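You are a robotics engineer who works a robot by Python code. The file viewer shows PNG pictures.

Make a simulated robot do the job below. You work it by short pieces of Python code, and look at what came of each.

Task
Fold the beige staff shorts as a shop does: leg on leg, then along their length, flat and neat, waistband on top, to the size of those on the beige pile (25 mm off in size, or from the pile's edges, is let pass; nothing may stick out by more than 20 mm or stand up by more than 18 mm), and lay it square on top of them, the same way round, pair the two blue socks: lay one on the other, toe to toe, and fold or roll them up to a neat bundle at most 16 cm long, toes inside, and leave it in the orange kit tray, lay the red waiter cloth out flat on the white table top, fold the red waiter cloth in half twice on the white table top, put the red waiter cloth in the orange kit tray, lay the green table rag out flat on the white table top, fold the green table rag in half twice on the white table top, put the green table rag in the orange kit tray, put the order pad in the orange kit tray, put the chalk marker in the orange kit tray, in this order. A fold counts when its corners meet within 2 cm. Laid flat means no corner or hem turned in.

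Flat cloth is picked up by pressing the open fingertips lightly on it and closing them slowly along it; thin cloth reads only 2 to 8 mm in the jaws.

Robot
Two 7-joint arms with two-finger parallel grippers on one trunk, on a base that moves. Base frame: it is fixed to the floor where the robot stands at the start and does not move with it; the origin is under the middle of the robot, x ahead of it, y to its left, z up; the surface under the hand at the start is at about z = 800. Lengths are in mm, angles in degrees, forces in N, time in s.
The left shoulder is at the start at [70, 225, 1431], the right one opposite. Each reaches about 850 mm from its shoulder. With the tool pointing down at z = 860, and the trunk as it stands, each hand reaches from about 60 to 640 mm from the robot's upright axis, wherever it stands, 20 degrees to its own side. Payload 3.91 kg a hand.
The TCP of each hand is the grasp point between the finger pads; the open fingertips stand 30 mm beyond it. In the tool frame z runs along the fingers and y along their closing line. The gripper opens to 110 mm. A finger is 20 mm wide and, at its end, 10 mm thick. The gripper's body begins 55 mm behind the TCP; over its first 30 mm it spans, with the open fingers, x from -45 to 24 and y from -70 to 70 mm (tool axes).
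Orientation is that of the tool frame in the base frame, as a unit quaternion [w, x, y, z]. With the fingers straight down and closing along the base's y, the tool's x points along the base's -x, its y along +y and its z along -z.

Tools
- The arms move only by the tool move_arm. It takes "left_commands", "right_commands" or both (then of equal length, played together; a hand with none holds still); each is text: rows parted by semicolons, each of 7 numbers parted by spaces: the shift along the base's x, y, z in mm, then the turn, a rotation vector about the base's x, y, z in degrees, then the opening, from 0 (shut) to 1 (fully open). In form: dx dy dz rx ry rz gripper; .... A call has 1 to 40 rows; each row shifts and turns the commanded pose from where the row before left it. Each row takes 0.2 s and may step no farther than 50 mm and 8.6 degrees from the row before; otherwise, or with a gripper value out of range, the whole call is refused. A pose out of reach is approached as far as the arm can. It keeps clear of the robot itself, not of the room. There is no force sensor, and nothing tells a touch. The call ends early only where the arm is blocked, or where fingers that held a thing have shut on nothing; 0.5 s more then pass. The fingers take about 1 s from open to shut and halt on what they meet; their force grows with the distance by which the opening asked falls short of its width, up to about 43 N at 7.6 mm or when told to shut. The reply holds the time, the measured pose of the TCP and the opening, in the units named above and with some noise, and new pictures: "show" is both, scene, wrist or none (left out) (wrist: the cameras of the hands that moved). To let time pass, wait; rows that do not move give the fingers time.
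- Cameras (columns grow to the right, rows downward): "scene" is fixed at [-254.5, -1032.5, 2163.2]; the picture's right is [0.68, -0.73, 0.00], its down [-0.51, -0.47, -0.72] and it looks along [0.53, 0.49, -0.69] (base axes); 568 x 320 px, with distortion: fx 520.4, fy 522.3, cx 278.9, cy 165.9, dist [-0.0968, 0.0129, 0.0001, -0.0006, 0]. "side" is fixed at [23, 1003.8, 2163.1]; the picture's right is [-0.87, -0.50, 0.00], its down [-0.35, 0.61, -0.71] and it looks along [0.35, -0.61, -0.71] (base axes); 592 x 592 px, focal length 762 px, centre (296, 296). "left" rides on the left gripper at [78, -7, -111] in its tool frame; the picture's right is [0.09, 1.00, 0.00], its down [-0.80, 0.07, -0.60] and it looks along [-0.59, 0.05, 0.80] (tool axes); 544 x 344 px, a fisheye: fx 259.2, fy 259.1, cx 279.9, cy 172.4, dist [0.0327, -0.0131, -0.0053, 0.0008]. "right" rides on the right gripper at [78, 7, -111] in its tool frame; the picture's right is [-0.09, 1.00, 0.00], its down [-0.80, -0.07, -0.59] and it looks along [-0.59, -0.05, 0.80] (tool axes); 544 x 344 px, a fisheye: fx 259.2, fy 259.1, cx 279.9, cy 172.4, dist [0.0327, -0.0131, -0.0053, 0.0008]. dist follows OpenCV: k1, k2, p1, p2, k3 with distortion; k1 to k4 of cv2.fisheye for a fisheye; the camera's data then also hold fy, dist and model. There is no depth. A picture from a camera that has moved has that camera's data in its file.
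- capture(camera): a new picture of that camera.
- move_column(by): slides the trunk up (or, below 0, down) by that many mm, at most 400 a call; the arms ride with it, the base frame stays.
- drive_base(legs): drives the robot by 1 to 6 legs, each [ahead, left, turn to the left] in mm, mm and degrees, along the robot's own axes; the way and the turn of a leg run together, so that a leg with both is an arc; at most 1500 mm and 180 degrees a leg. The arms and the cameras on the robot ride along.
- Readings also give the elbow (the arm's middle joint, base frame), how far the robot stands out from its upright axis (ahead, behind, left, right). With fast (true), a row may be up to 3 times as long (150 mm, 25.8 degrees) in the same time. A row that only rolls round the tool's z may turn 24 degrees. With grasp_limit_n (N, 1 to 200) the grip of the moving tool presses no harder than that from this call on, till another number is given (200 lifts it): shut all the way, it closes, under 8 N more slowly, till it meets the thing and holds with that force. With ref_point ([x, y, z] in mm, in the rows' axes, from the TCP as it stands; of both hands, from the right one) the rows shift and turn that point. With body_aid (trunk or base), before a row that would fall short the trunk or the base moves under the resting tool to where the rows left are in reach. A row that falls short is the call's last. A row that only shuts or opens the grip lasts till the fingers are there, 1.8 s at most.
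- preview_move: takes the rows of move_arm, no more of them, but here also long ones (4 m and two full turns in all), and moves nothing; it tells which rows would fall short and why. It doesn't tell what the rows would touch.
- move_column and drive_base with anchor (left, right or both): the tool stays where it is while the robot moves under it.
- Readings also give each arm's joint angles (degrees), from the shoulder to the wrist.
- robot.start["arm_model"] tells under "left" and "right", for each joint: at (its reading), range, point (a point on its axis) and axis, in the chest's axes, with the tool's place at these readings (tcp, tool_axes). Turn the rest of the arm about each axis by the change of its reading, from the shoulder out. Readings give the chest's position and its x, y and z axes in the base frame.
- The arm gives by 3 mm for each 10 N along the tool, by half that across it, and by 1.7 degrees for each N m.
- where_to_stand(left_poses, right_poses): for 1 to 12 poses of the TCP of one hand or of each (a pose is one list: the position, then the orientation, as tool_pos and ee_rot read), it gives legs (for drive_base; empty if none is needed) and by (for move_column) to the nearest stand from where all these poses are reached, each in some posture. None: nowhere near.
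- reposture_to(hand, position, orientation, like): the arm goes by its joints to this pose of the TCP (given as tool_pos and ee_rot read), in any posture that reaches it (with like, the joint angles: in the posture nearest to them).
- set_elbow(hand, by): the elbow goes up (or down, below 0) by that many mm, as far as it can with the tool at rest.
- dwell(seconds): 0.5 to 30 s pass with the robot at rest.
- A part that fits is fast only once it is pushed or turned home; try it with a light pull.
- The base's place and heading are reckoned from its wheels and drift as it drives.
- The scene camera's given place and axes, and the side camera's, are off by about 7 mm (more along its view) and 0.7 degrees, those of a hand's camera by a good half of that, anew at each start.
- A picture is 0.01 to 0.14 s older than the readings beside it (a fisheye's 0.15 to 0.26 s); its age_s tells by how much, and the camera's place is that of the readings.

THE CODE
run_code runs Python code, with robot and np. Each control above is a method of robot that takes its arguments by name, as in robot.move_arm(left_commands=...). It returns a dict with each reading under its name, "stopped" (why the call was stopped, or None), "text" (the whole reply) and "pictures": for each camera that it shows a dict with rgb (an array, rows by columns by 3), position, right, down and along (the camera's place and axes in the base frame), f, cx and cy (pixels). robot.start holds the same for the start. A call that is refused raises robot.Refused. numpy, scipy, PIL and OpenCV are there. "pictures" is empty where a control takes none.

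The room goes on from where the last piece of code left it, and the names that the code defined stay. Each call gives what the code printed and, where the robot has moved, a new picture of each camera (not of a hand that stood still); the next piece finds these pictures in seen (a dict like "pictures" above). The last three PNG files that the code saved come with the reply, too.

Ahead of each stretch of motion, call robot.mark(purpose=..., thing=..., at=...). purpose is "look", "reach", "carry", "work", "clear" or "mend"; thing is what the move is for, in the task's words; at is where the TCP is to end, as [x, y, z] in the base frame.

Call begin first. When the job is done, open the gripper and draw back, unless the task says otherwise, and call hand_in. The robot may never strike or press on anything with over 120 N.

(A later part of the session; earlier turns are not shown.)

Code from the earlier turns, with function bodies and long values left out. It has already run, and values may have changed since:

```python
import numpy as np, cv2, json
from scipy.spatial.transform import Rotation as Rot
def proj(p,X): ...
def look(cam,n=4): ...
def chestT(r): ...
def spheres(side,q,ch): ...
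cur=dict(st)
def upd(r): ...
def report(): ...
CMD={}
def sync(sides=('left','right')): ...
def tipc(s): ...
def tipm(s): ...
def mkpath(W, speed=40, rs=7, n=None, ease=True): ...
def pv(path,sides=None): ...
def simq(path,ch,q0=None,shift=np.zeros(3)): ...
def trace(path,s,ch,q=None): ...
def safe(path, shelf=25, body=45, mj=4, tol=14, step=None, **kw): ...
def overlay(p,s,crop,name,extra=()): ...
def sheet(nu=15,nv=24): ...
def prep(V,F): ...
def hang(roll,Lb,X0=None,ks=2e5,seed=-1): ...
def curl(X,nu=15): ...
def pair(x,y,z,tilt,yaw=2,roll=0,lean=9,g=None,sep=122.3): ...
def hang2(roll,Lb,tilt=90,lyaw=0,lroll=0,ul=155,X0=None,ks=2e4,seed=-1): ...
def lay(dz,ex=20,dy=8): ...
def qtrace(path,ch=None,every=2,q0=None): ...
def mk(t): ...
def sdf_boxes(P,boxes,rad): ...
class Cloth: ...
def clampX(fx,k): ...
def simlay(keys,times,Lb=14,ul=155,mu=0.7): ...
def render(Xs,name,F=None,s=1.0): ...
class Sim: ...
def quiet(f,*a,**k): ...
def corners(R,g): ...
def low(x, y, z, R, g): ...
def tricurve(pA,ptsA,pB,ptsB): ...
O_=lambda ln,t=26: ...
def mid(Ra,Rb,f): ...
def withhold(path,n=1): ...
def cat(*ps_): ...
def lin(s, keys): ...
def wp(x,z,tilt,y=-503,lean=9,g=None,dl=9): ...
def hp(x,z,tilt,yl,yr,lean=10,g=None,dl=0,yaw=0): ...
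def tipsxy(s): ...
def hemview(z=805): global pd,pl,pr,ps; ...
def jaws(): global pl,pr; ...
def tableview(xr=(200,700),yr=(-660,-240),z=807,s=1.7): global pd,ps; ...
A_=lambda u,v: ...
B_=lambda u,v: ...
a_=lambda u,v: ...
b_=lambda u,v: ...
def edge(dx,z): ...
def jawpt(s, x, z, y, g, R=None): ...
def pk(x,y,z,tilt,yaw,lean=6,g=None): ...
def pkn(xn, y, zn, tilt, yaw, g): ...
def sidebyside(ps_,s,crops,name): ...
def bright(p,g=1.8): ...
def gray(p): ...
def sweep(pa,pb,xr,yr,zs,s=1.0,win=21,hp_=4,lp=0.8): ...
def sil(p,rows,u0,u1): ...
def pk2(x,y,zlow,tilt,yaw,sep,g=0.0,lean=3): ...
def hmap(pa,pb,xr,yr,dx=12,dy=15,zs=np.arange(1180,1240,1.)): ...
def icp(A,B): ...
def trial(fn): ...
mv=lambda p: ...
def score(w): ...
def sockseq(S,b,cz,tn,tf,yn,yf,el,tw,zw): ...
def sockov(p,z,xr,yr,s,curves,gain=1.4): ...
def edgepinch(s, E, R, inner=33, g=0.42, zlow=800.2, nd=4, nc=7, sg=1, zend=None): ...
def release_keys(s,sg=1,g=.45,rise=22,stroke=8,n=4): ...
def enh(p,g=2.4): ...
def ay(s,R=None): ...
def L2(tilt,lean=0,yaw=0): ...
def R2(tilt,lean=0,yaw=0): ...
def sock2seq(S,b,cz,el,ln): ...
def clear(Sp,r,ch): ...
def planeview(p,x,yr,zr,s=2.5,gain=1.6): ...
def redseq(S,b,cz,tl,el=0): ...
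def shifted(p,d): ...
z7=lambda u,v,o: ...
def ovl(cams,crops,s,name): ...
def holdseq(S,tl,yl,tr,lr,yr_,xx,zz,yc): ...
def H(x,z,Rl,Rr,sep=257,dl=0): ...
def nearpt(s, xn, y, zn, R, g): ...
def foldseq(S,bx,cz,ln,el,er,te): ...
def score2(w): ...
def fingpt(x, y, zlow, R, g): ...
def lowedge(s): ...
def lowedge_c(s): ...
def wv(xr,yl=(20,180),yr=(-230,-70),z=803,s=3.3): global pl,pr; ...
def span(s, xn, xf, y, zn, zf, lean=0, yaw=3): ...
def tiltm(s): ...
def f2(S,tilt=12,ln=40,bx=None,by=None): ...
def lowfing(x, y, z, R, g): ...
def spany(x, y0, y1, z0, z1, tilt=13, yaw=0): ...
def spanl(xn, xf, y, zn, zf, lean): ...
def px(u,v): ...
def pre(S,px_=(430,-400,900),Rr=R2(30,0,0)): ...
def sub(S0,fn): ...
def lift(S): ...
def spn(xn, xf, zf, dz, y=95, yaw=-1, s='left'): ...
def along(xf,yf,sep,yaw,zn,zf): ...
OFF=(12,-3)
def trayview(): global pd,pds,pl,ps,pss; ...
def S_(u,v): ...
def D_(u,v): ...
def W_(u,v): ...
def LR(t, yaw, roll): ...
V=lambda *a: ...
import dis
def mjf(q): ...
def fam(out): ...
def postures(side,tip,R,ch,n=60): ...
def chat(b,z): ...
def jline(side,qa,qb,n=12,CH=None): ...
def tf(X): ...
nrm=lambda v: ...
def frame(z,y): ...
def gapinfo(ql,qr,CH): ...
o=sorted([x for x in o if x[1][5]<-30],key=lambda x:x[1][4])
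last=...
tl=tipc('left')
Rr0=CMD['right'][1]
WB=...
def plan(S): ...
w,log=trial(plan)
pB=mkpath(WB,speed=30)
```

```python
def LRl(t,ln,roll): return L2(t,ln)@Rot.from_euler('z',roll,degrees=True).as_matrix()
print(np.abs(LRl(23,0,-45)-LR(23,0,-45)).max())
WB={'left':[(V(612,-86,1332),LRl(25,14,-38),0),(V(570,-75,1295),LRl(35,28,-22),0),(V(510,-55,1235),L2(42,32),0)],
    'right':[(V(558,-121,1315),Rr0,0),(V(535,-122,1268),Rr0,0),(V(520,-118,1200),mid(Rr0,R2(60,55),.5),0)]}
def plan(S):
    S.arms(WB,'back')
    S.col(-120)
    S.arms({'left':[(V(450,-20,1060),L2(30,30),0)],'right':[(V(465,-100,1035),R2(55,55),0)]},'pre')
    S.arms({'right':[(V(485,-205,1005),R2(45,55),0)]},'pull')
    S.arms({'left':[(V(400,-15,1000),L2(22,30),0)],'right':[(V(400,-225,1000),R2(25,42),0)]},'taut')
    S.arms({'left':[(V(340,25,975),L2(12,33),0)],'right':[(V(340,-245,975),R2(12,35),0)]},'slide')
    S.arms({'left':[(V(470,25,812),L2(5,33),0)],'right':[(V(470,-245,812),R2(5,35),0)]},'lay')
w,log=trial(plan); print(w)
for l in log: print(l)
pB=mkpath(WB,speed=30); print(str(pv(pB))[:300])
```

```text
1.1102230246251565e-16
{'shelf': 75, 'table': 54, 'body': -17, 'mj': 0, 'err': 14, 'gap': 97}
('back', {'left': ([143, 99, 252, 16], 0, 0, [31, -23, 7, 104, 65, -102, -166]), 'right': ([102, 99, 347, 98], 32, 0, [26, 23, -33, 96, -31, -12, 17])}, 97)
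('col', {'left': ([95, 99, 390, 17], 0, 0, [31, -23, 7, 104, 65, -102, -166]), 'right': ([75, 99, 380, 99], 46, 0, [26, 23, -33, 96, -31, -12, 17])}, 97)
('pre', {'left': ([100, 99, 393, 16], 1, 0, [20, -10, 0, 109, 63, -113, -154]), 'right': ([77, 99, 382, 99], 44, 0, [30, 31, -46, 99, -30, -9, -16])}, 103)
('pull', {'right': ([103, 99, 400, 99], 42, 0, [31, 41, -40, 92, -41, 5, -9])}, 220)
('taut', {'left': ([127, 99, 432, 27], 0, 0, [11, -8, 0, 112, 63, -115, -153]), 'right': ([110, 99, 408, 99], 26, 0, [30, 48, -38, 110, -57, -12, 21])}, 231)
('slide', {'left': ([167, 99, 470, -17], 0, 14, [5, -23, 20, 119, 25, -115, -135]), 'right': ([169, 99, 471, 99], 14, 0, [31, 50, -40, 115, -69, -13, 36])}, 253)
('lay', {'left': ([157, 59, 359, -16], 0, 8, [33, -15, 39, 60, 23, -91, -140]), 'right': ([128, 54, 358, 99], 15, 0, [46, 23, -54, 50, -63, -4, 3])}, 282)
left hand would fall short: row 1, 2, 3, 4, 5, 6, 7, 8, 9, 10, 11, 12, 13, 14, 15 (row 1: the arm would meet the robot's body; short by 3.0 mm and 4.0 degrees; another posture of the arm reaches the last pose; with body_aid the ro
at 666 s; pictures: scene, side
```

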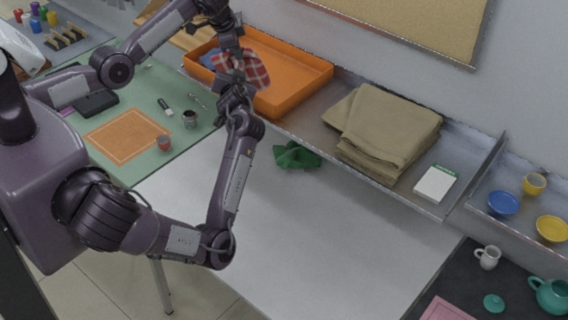

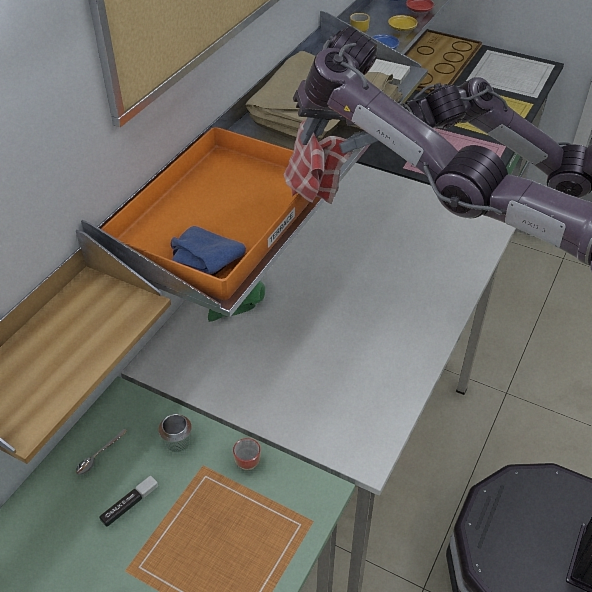

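```python
q0=np.array(cur['left_joint angles']); CH=chestT(cur)
s0=spheres('left',q0,CH); P0,R0=s0[2],s0[3]
def prev(rows):
    r=robot.preview_move(left_commands=rows); t=r['text']
    return 'ok' if 'every row' in t else t[t.find('left hand'):][:110]
for j in range(7):
    for dq in (-8,8):
        q=q0.copy(); q[j]+=dq; s1=spheres('left',q,CH)
        dp=s1[2]-P0; dr=Rot.from_matrix(s1[3]@R0.T).as_rotvec(degrees=True)
        row=' '.join('%.2f'%v for v in np.r_[dp,dr]/3)+' 0'
        print('j',j+1,dq,np.round(dp),np.round(dr),prev(';'.join([row]*3)))
```

```text
j 1 -8 [-16.  -0. -87.] [-0.  8. -0.] left hand would fall short: row 1, 2, 3 (row 1: the arm would meet the robot's body; short by 25.0 mm and 2.0 
j 1 8 [ 3.  0. 89.] [ 0. -8.  0.] left hand would fall short: row 1, 2, 3 (row 1: the arm would meet the robot's body; short by 26.0 mm and 2.0 
j 2 -8 [-27. -87.   2.] [-1. -0. -8.] left hand would fall short: row 1, 2, 3 (row 1: the arm would meet the robot's body; short by 27.0 mm and 2.0 
j 2 8 [14. 90. -1.] [1. 0. 8.] left hand would fall short: row 1, 2, 3 (row 1: the arm would meet the robot's body; short by 27.0 mm and 2.0 
j 3 -8 [ 0.  3. -5.] [ 8. -1. -1.] ok
j 3 8 [ 0. -2.  6.] [-8.  1.  1.] ok
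j 4 -8 [-14.  -5. -47.] [ 1.  8. -1.] left hand would fall short: row 1, 2, 3 (row 1: the arm would meet the robot's body; short by 14.0 mm and 2.0 
j 4 8 [ 8.  6. 48.] [-1. -8.  1.] left hand would fall short: row 1, 2, 3 (row 1: the arm would meet the robot's body; short by 12.0 mm and 2.0 
j 5 -8 [-5.  0. -2.] [ 3. -2. -7.] ok
j 5 8 [5. 0. 2.] [-3.  2.  7.] ok
j 6 -8 [-1. 26.  2.] [ 7. -0.  3.] left hand would fall short: row 1, 2, 3 (row 1: the arm would meet the robot's body; short by 9.0 mm and 3.0 d
j 6 8 [ -1. -26.   1.] [-7.  0. -3.] ok
j 7 -8 [ 0. -0.  0.] [ 3.  0. -7.] ok
j 7 8 [-0.  0. -0.] [-3. -0.  7.] ok
at 666 s; pictures: scene, side
```

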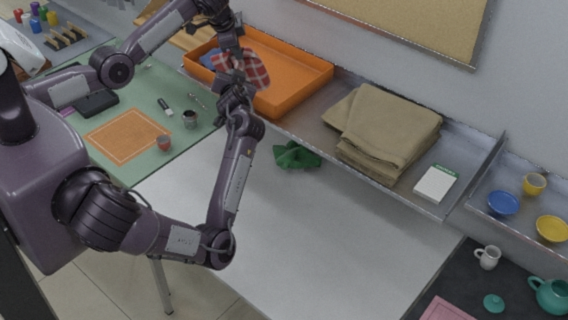

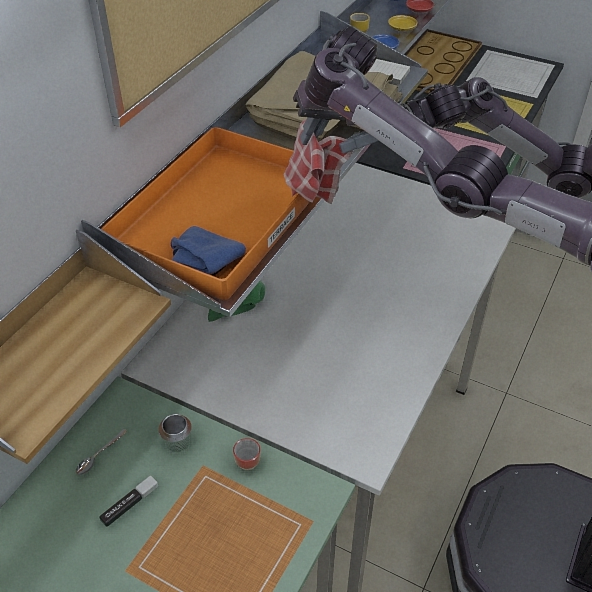

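```python
def fkt(side,q,CH=None):
    s1=spheres(side,np.array(q,float),CH or chestT(cur)); return s1[2]+30*s1[3][:,2],s1[3]
t00,_=fkt('left',q0); dt=tipc('left')-t00
q1=q0+V(0,0,0,0,0,12,0); t1,R1=fkt('left',q1); t1=t1+dt; print(np.round(t1),np.round(R1,2))
qT=postures('left',V(520,-75,1240),L2(48,35),CH,60)
qT=sorted([x for x in qT if x[1][5]>-75 and x[1][0]<70 and x[1][1]<70],key=lambda x:-x[0])
for m,q,c_ in qT[:30:4]: print(round(m),np.round(q).astype(int),np.round(c_))
cands={
 'A':[(t1,R1,0),(V(585,-120,1305),LRl(35,25,-30),0),(V(520,-75,1240),L2(48,35),0)],
 'B':[(t1,R1,0),(V(600,-130,1310),LRl(40,25,-40),0),(V(560,-110,1270),LRl(52,35,-20),0),(V(520,-75,1240),L2(52,35),0)],
}
for k,W in cands.items():
    pp=mkpath({'left':W},speed=22); print(k,simq(pp,CH),str(pv(pp))[:170])
```

```text
[ 621. -135. 1345.] [[-0.6   0.71  0.38]
 [ 0.69  0.69 -0.2 ]
 [-0.41  0.14 -0.9 ]]
50 [ 60  55 -64  94 -32  21 -36] [ 95.  99. 342.  99.]
50 [ 69  58 -78  94 -23  23 -30] [ 95.  99. 342.  99.]
41 [ 49  50 -46  92 -43  17 -43] [ 95.  99. 342.  99.]
30 [ 41  44 -32  90 -54  12 -50] [ 95.  99. 342.  99.]
22 [ 38  38 -22  89 -62   7 -55] [ 95.  99. 342.  99.]
12 [ 35  29 -11  86 -72  -1 -60] [ 95.  99. 342.  99.]
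A {'left': ([39, 99, 250, 80], 0, 61, [76, -23, 109, 57, -84, -115, -133])} left hand would fall short: row 5, 6, 7, 8, 9, 10, 11, 12, 13, 14, 15, 16, 17, 18, 19, 20, 21 (row 5: the arm would meet the robot's body; short by 4.0 mm and 7.0 degrees
B {'left': ([80, 99, 250, 66], 0, 27, [32, 14, 7, 84, -84, -15, -71])} left hand would fall short: row 5, 6, 7, 8, 9, 10, 11, 12, 13, 14, 15, 16, 17, 18, 19, 20, 21 (row 5: the arm would meet the robot's body; short by 4.0 mm and 7.0 degrees
at 666 s; pictures: scene, side
```

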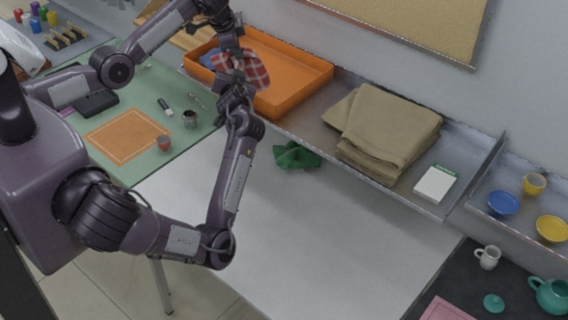

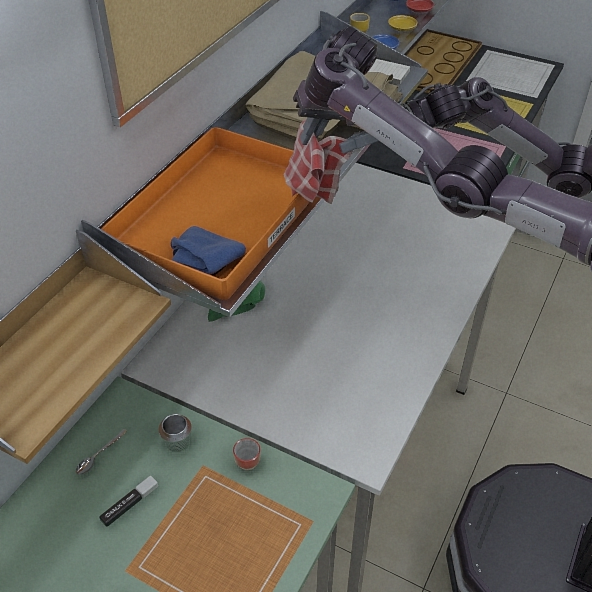

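```python
qe=V(41,40,-28,90,-56,5,-45)
tr0=tipc('right'); tl0=tipc('left'); Rr0=CMD['right'][1]
def build(qs,n,offs,Rends):
    Q=[]
    for a,b,k in zip(qs[:-1],qs[1:],n):
        Q+= [a+(b-a)*(i+1)/k for i in range(k)]
    L=[];Rr_=[]
    for i,q in enumerate(Q):
        t,R=fkt('left',q); u=(i+1)/len(Q)
        L.append((t+dt,R,0,1)); Rr_.append((t+dt+(tr0-tl0)*(1-u)+offs*u,mid(Rr0,Rends,u),0,1))
    return Q,L,Rr_
Q,L_,R_=build([q0,V(82,-4,6,34,-82,-84,38),V(62,18,-5,62,-75,-42,0),qe],[4,9,9],V(0,-70,-40),R2(58,55))
for q,l in list(zip(Q,L_))[::2]: print(np.round(q).astype(int),np.round(l[0]),np.round(l[1][:,2],2),np.round(l[1][:,1],2))
pC={**lin('left',L_),**lin('right',R_)}
print(simq(pC,CH)); print(str(pv(pC))[:400])
```

```text
[ 85  -8   7  30 -85 -97  44] [ 628.  -88. 1339.] [ 0.4  -0.05 -0.92] [0.66 0.71 0.24]
[ 83  -6   6  33 -83 -88  40] [ 640.  -85. 1340.] [ 0.42 -0.17 -0.89] [0.68 0.71 0.18]
[ 80  -2   5  37 -81 -79  34] [ 654.  -69. 1338.] [ 0.47 -0.26 -0.85] [0.71 0.68 0.18]
[ 75   3   2  43 -80 -70  25] [ 666.  -42. 1334.] [ 0.53 -0.32 -0.79] [0.74 0.62 0.25]
[ 71   8   0  50 -78 -61  17] [ 673.  -19. 1331.] [ 0.59 -0.37 -0.72] [0.77 0.54 0.35]
[ 66  13  -3  56 -77 -51   8] [ 673.    0. 1329.] [ 0.64 -0.41 -0.65] [0.77 0.44 0.47]
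[ 62  18  -5  62 -75 -42   0] [ 667.   12. 1327.] [ 0.67 -0.45 -0.59] [0.74 0.32 0.59]
[ 57  23 -10  68 -71 -32 -10] [ 658.    6. 1317.] [ 0.68 -0.51 -0.53] [0.67 0.15 0.72]
[ 53  28 -15  74 -67 -21 -20] [ 640.  -10. 1303.] [ 0.66 -0.58 -0.47] [ 0.56 -0.03  0.83]
[ 48  33 -20  81 -62 -11 -30] [ 610.  -34. 1284.] [ 0.61 -0.67 -0.42] [ 0.41 -0.19  0.89]
[ 43  38 -25  87 -58   0 -40] [ 568.  -63. 1260.] [ 0.52 -0.77 -0.38] [ 0.22 -0.31  0.92]
{'left': ([91, 99, 221, 99], 3, 0, [35, 16, 2, 83, -80, -17, -61]), 'right': ([6, 99, 224, 99], 21, 0, [49, 21, -34, 58, -63, 26, 7])}
every row is in reach
at 666 s; pictures: scene, side
```

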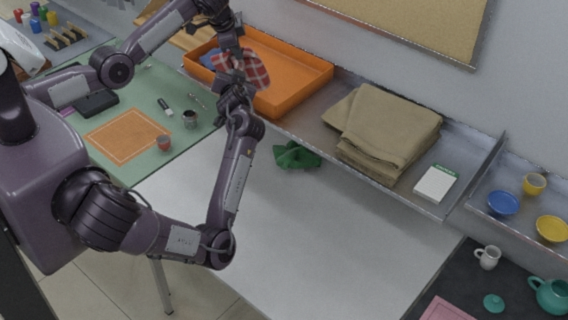

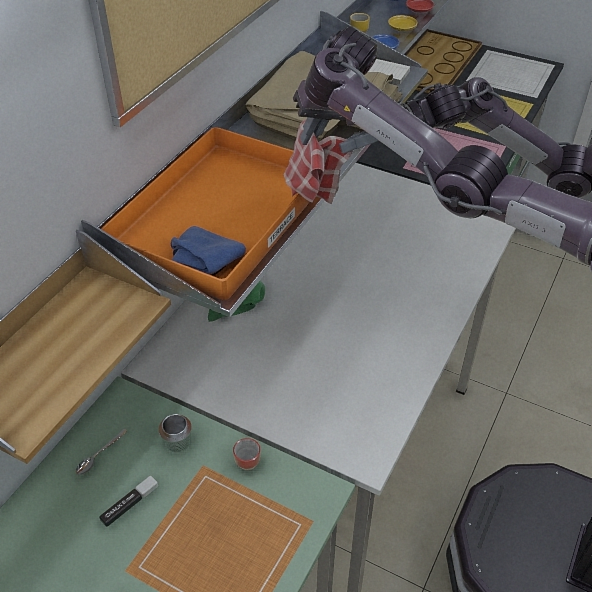

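```python
WL=[(L_[3][0],L_[3][1],0),(V(640,-76,1334),L_[7][1],0),(V(600,-62,1305),LRl(48,30,-20),0),(V(520,-50,1235),L2(48,35),0)]
WR=[(L_[3][0]+(tr0-tl0),Rr0,0),(V(640,-76,1334)+V(-50,-40,-15),Rr0,0),(V(600,-62,1305)+V(-35,-55,-20),mid(Rr0,R2(58,55),.35),0),(V(520,-50,1235)+V(0,-72,-25),R2(58,55),0)]
pC=mkpath({'left':WL,'right':WR},speed=24); print(len(pC['left'][0]))
print(simq(pC,CH)); print(str(pv(pC))[:400])
def plan(S):
    S.arms({'left':WL,'right':WR},'back')
    S.col(-120)
    S.arms({'left':[(V(450,-20,1060),L2(38,35),0)],'right':[(V(460,-102,1040),R2(52,55),0)]},'pre')
    S.arms({'right':[(V(475,-210,1020),R2(45,55),0)]},'pull')
    S.arms({'left':[(V(400,-15,1000),L2(28,35),0)],'right':[(V(400,-225,1000),R2(28,42),0)]},'taut')
    S.arms({'left':[(V(340,25,975),L2(18,35),0)],'right':[(V(340,-245,975),R2(18,35),0)]},'slide')
    S.arms({'left':[(V(470,25,812),L2(8,35),0)],'right':[(V(470,-245,812),R2(8,35),0)]},'lay')
w,log=trial(plan); print(w)
for l in log: print(l)
```

```text
23
{'left': ([90, 99, 233, 99], 0, 0, [34, 20, 3, 82, -84, -10, -67]), 'right': ([53, 99, 318, 99], 23, 0, [44, 20, -32, 66, -60, 21, 11])}
every row is in reach
{'shelf': 21, 'table': 4, 'body': 99, 'mj': 0, 'err': 0, 'gap': 125}
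('back', {'left': ([90, 99, 233, 99], 0, 0, [34, 21, 3, 80, -84, -9, -68]), 'right': ([53, 99, 318, 99], 24, 0, [44, 20, -33, 66, -60, 21, 11])}, 125)
('col', {'left': ([38, 99, 342, 99], 0, 0, [34, 21, 3, 80, -84, -9, -68]), 'right': ([21, 99, 326, 99], 24, 0, [44, 20, -33, 66, -60, 21, 11])}, 125)
('pre', {'left': ([46, 99, 350, 99], 0, 0, [22, 30, 3, 90, -84, -1, -59]), 'right': ([30, 99, 332, 99], 24, 0, [32, 21, -31, 77, -57, 17, 14])}, 142)
('pull', {'right': ([90, 99, 361, 99], 17, 0, [36, 29, -30, 67, -67, 28, 14])}, 244)
('taut', {'left': ([104, 99, 406, 99], 0, 0, [13, 32, 2, 92, -84, 1, -56]), 'right': ([98, 99, 371, 99], 17, 0, [17, 37, -19, 95, -65, 10, 41])}, 257)
('slide', {'left': ([170, 99, 452, 99], 0, 0, [4, 42, 3, 96, -84, 11, -50]), 'right': ([173, 99, 454, 99], 17, 0, [8, 42, -16, 106, -67, 4, 53])}, 308)
('lay', {'left': ([152, 6, 357, 99], 0, 0, [57, 20, -98, 13, -46, 68, -45]), 'right': ([152, 4, 361, 99], 13, 0, [53, 14, -66, 15, -65, 38, 28])}, 310)
at 666 s; pictures: scene, side
```

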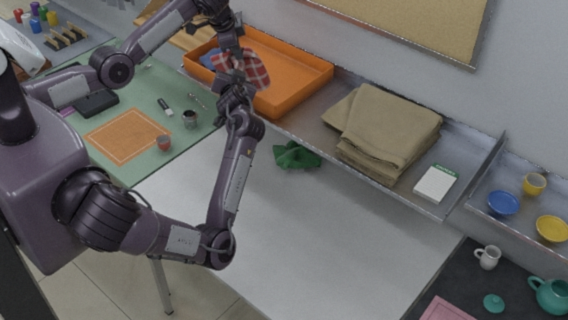

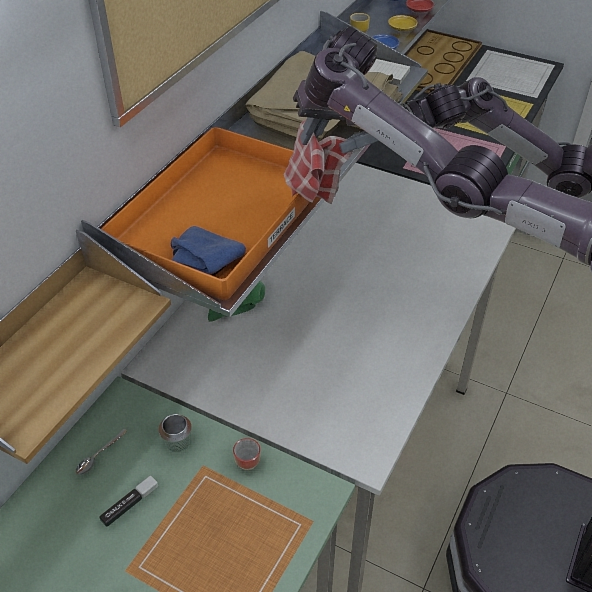

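```python
WL[-1]=(V(490,-45,1225),L2(48,35),0); WR[-1]=(V(490,-45,1225)+V(0,-72,-25),R2(58,55),0)
pC=mkpath({'left':WL,'right':WR},speed=26)
s_=str(pv(pC)); print(s_[:200])
if 'every row' in s_:
    robot.mark(purpose='mend',thing='red waiter cloth',at=[472,-28,1121])
    r=safe(pC,mj=-3,tol=45); report()
    print(cur['left_grip_width'],cur['right_grip_width'])
    pS=look('scene',3); pD=look('side',3); pL=look('left',2); pR=look('right',2)
    sidebyside([pL,pR],2.4,[(100,0,420,220),(110,0,430,220)],'b.png')
```

```text
every row is in reach
left tip [ 490.2  -44.3 1224.8] err [ 0.3  0.8 -0.2] w 3.4 q [28, 39, -12, 94, -66, 7, -57]
right tip [ 490.1 -116.7 1200.2] err [-0.1  0.3  0.3] w 2.7 q [36, 22, -30, 77, -58, 18, 13]
left shelf,table,wall,body [113, 99, 375, 99] elbow [99.0, 247.0, 1241.0]
right shelf,table,wall,body [81, 99, 358, 99] elbow [156.0, -494.0, 1223.0]
arms 127
3.4 2.7
at 673 s; pictures: scene, right, left, side, b.png
```

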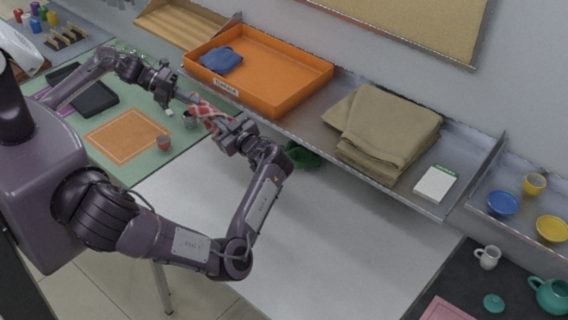

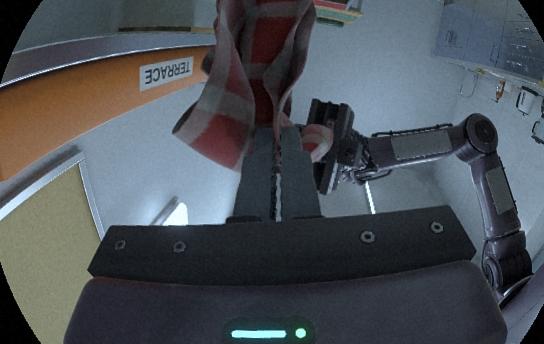

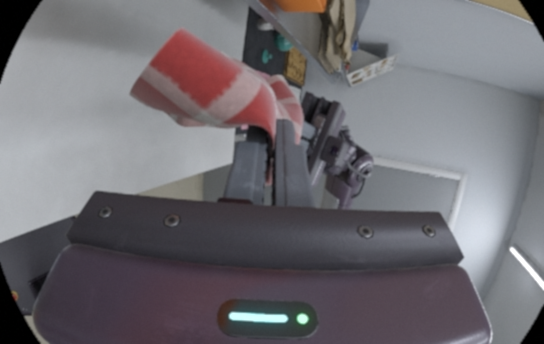

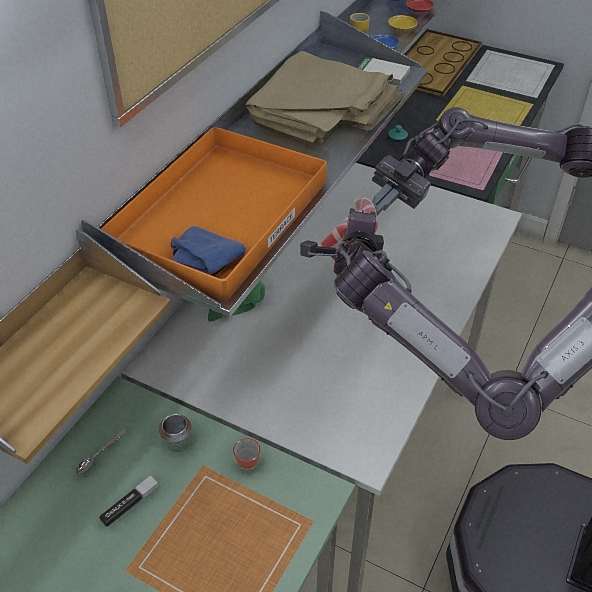

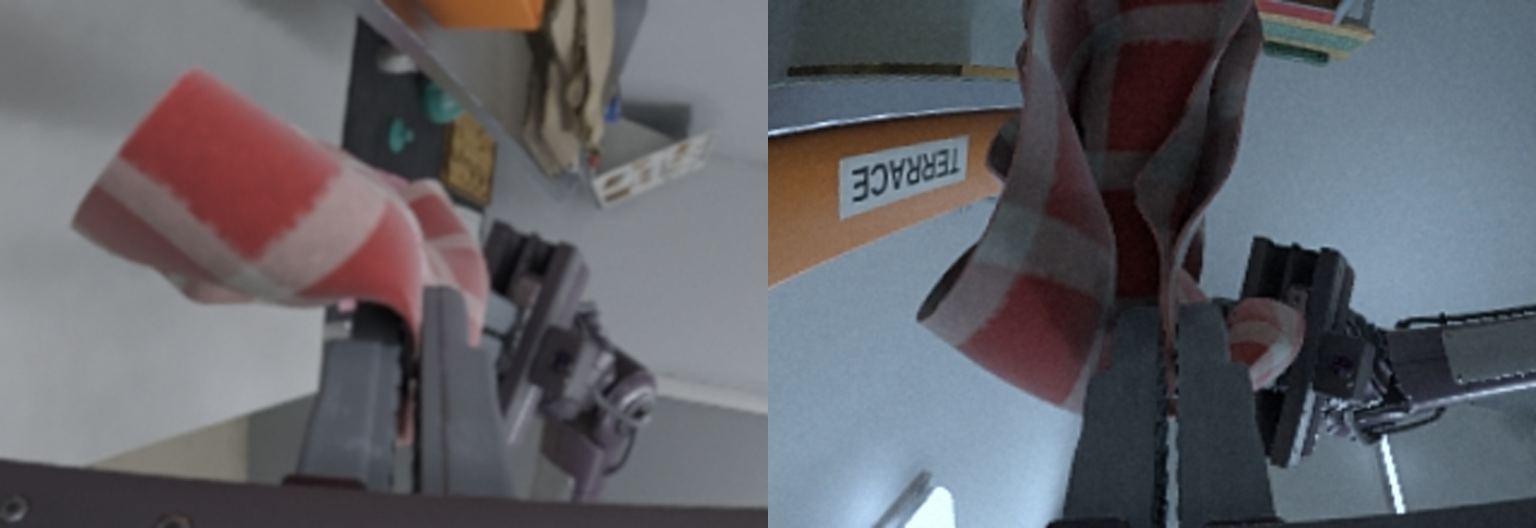

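```python
upd(robot.move_column(by=-120)); sync(); report()
W={'left':[(V(440,-20,1050),L2(35,33),0)],'right':[(V(452,-140,1020),R2(45,52),0)]}
p=mkpath(W,speed=22); r=safe(p,mj=-3,tol=45)
print(cur['left_grip_width'],cur['right_grip_width'])
def airview():
    global pS,pD,pL,pR
    pS=look('scene',3); pD=look('side',3); pL=look('left',2); pR=look('right',2)
    m=(tipm('left')+tipm('right'))/2-V(0,0,60)
    cs=[]
    for pp,(W_,H_) in ((pS,(568,320)),(pD,(592,592))):
        u,v=proj(shifted(pp,OFF),m); u=int(np.clip(u,65,W_-65)); v=int(np.clip(v,60,H_-60)); cs.append((u-65,v-60,u+65,v+60))
    sidebyside([pS,pD],6,cs,'a.png'); print(cs)
    sidebyside([pL,pR],2.4,[(100,0,420,220),(110,0,430,220)],'b.png')
airview()
```

```text
left shelf,table,wall,body [71, 99, 375, 99] elbow [99.0, 245.0, 1120.0]
right shelf,table,wall,body [56, 99, 359, 99] elbow [156.0, -494.0, 1104.0]
arms 128
left tip [ 439.6  -19.5 1049. ] err [-0.3  0.5 -1. ] w 2.9 q [20, 46, -12, 98, -68, 10, -48]
right tip [ 451.6 -139.9 1019. ] err [-0.3  0.1 -1. ] w 2.7 q [28, 25, -28, 80, -59, 16, 20]
2.9 2.7
[(138, 117, 268, 237), (311, 249, 441, 369)]
at 680 s; pictures: scene, right, left, side, a.png, b.png
```

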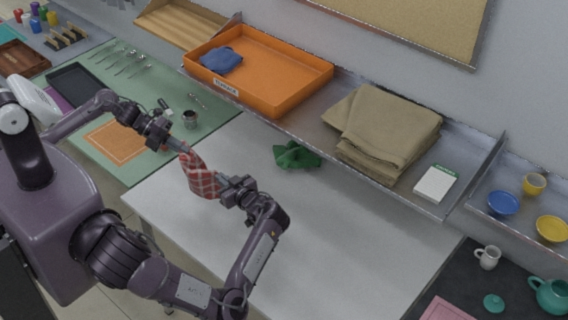

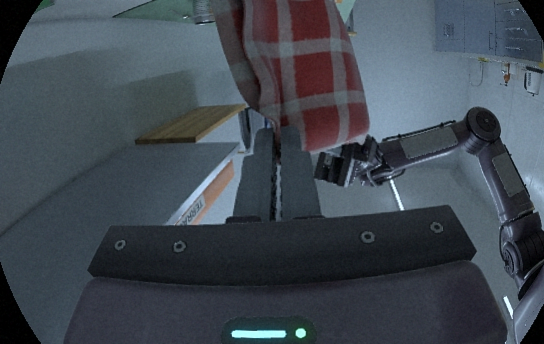

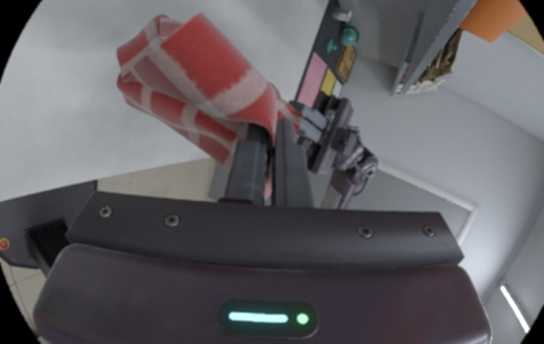

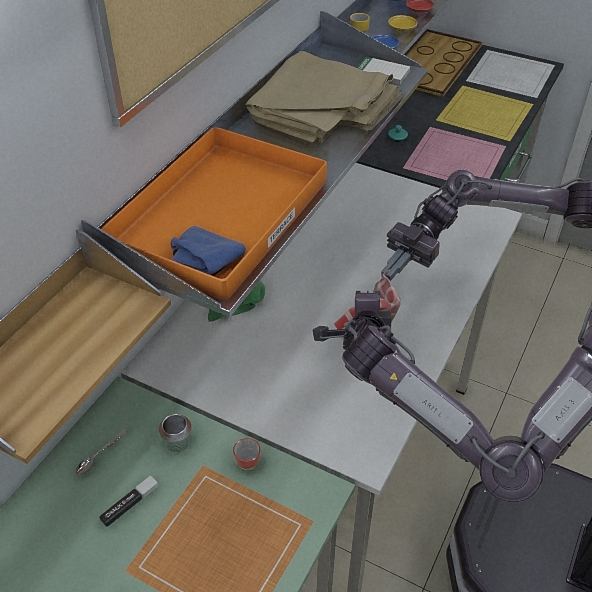

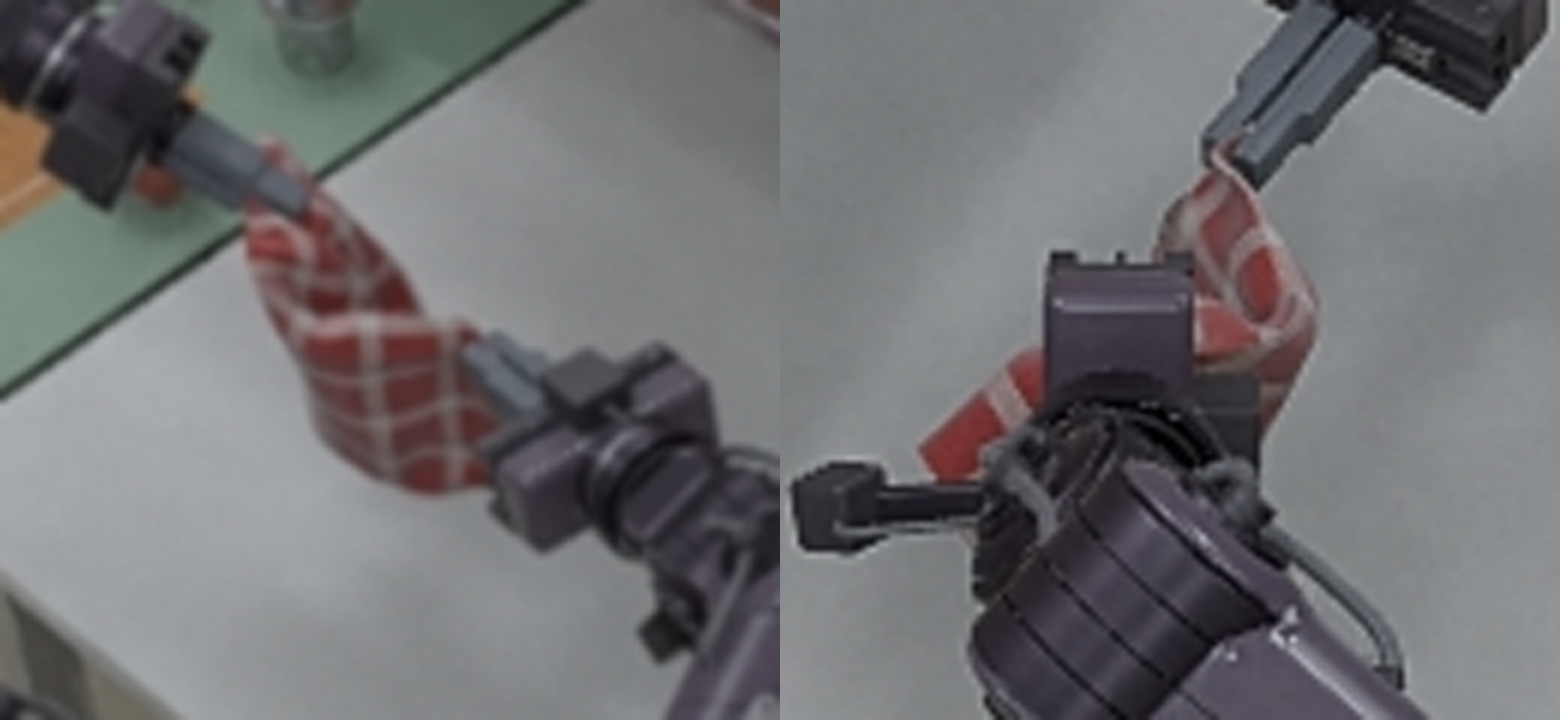

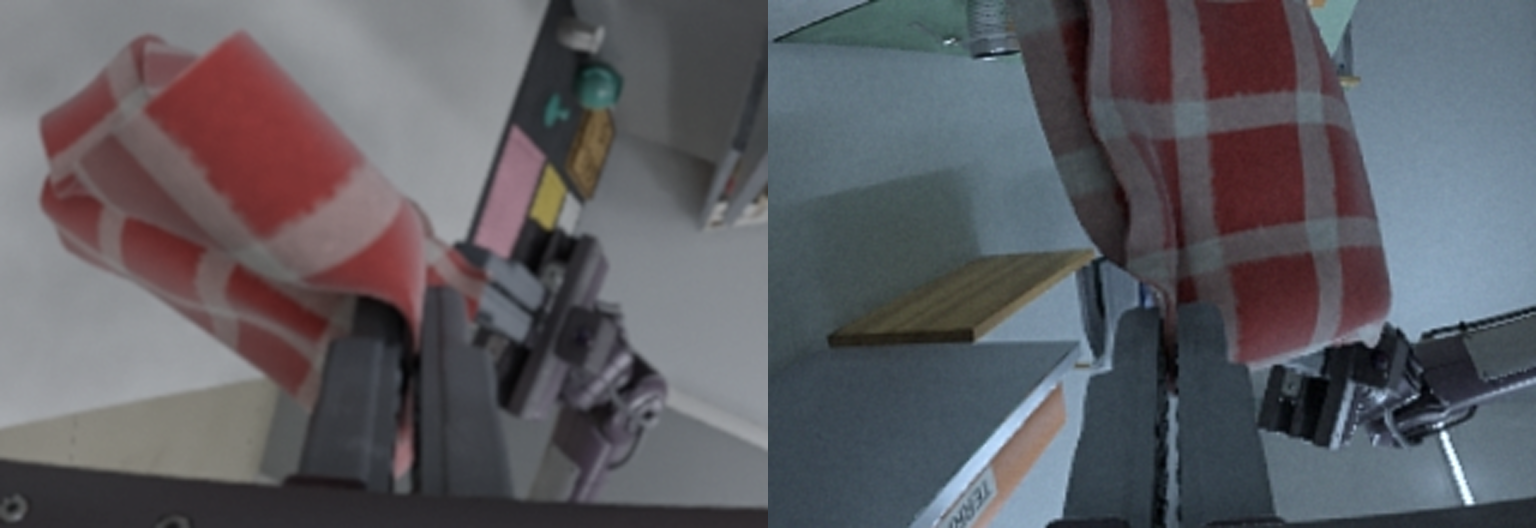

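```python
RL=L2(16,28); TL=V(405,-15,1005); TR=TL-205*RL[:,0]; print(np.round(TR))
W={'left':[(TL,RL,0)],'right':[(TR,R2(25,30),0)]}
p=mkpath(W,speed=22); print(simq(p,chestT(cur))); s_=str(pv(p)); print(s_[:200])
if 'every row' in s_:
    r=safe(p,mj=-3,tol=45); print(cur['left_grip_width'],cur['right_grip_width']); airview()
```

```text
[ 235. -107. 1073.]
{'left': ([110, 99, 412, 99], 7, 0, [24, 45, -18, 95, -77, 6, -35]), 'right': ([117, 99, 401, 99], 5, 0, [9, 32, -27, 139, -67, -30, 75])}
every row is in reach
left tip [ 403.7  -15.9 1004.4] err [-1.1 -0.9 -0.5] w 2.9 q [27, 52, -26, 97, -70, 11, -32]
right tip [ 235.6 -106.4 1072.5] err [ 0.6  0.6 -0.7] w 2.7 q [8, 33, -28, 139, -65, -30, 74]
2.9 2.7
[(103, 135, 233, 255), (362, 274, 492, 394)]
at 684 s; pictures: scene, right, left, side, a.png, b.png
```

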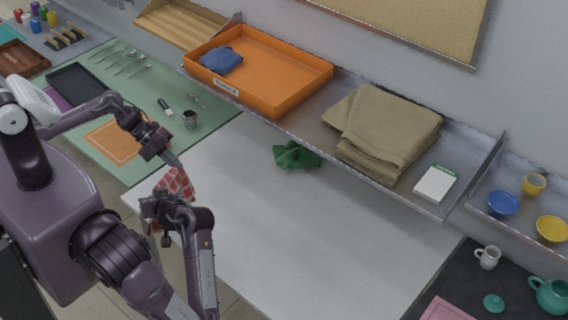

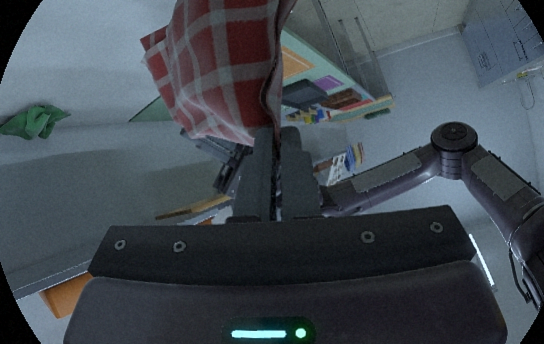

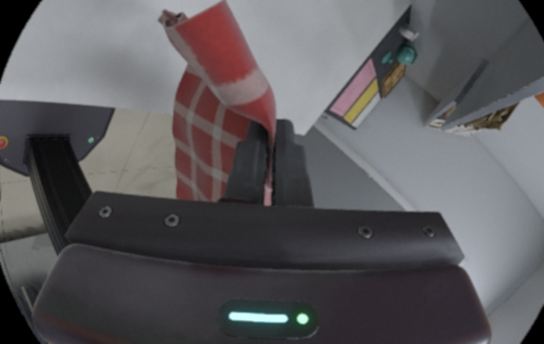

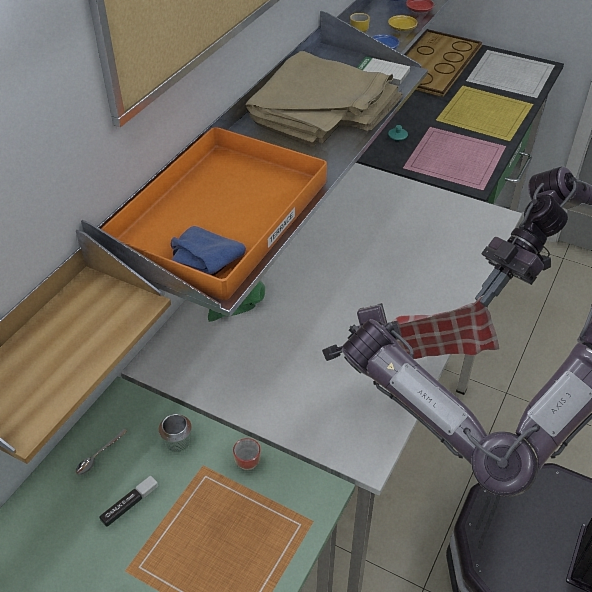

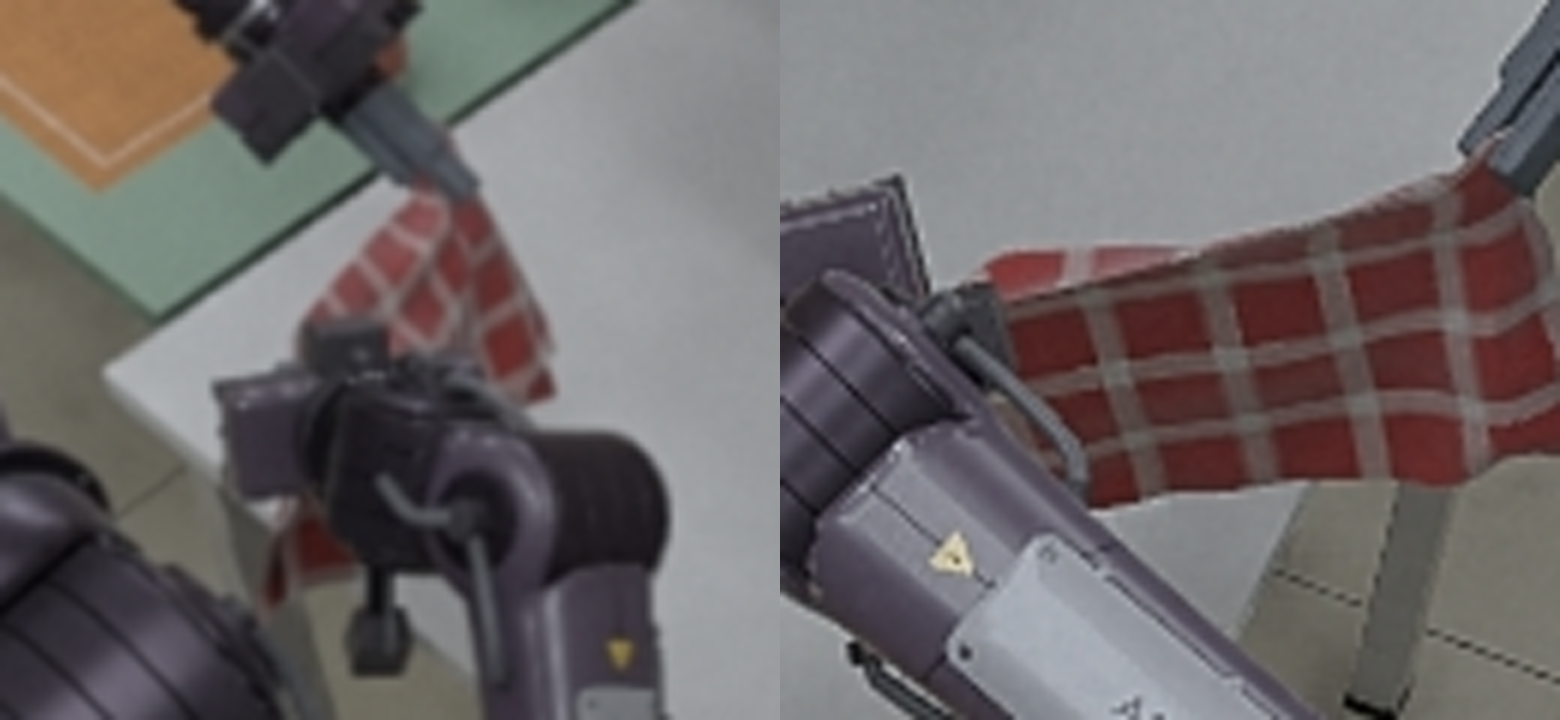

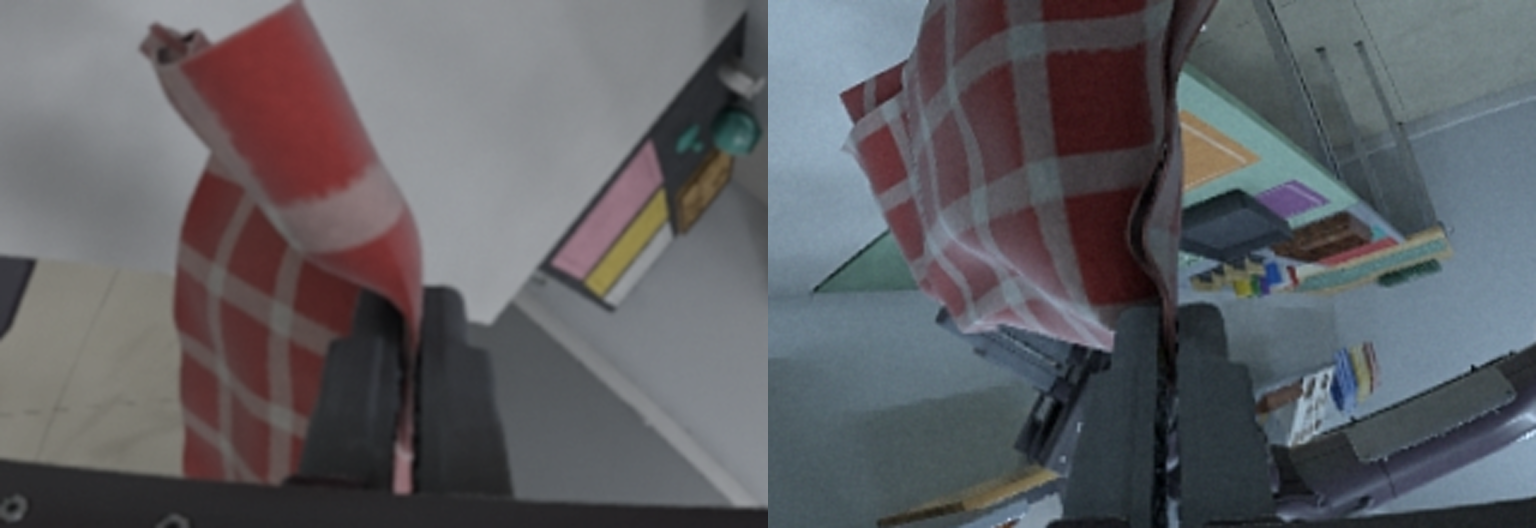

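```python
import types,builtins
def gl(code):
    s=set(i.argval for i in dis.get_instructions(code) if i.opname=='LOAD_GLOBAL')
    for k in code.co_consts:
        if hasattr(k,'co_code'): s|=gl(k)
    return s
used={}
for k,v in list(globals().items()):
    fs=[v] if isinstance(v,types.FunctionType) else ([x for x in vars(v).values() if isinstance(x,types.FunctionType)] if isinstance(v,type) and k=='Sim' else [])
    for fn in fs:
        num=int(''.join(ch_ for ch_ in fn.__code__.co_filename if ch_.isdigit()) or 0)
        if fn.__code__.co_filename.startswith('code') and num<324:
            for g_ in gl(fn.__code__):
                if not hasattr(builtins,g_): used.setdefault(g_,[]).append(k)
for g_,ks in sorted(used.items()):
    v=globals().get(g_)
    if not isinstance(v,(types.FunctionType,types.ModuleType,type)): print(g_,type(v).__name__,ks[:6])
    elif isinstance(v,types.FunctionType) and v.__code__.co_filename.startswith('code') and int(v.__code__.co_filename[4:])>=324: print('REDEFINED',g_,ks)
```

```text
CMD dict ['sync', 'tipc', 'mkpath', 'rows_of', 'run', 'meas']
CT dict ['BA']
CV dict ['fix', 'unfix', 'BA']
DD csr_matrix ['hang', 'hang2']
DR ndarray ['BA']
DRIFT list ['w2r', 'torobot']
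F dict ['add', 'BA']
FT dict ['BA']
GF ndarray ['sockseq']
GN ndarray ['sockseq']
KM dict ['fk', 'ik', 'rep_eval', 'rep_eval2', 'elbow_to', 'simseq']
L0 ndarray ['hang', 'hang2']
LEAN int ['two']
OFF tuple ['trayview']
OPEN dict ['mkpath', 'run', '_run0', 'pinch', 'lin', 'lowedge_c']
PA dict ['A_', 'B_']
QB csr_matrix ['hang', 'hang2']
R0 ndarray ['ori', 'ori2']
R12 ndarray ['mv']
Rb ndarray ['holdseq']
SEP float64 ['pk']
SF ndarray ['simlay', 'render']
STANDS list ['BA']
SV ndarray ['hang', 'hang2', 'clampX', 'simlay']
VIEW dict ['BA']
b0 ndarray ['test']
cams list ['BA']
ch tuple ['sim_rep', 'rep_eval', 'rep_eval2', 'test']
REDEFINED chat ['test', 'Sim', 'Sim']
cur dict ['upd', 'show', 'leg_to', 'sim_rep', 'rep_eval', 'rep_eval2']
ez float ['fn']
ms ndarray ['hang', 'hang2']
pd dict ['hemview', 'tableview', 'trayview']
pds dict ['D_']
pl dict ['hemview', 'jaws', 'a_', 'wv', 'W_', 'trayview']
pr dict ['hemview', 'jaws', 'b_', 'wv']
ps dict ['hemview', 'tableview', 'trayview']
pss dict ['S_']
q0 ndarray ['test']
robot Robot ['cap', 'run', 'go', 'meas', '_run0', 'drive']
sp tuple ['prep', 'hang', 'hang2']
st dict ['kinsetup', 'run', '_run0']
start dict ['test']
t1 ndarray ['fn']
t12 ndarray ['mv']
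t2 int ['fn']
ta int ['fn']
yc int ['H']
at 684 s; pictures: none, as the robot has not moved
```

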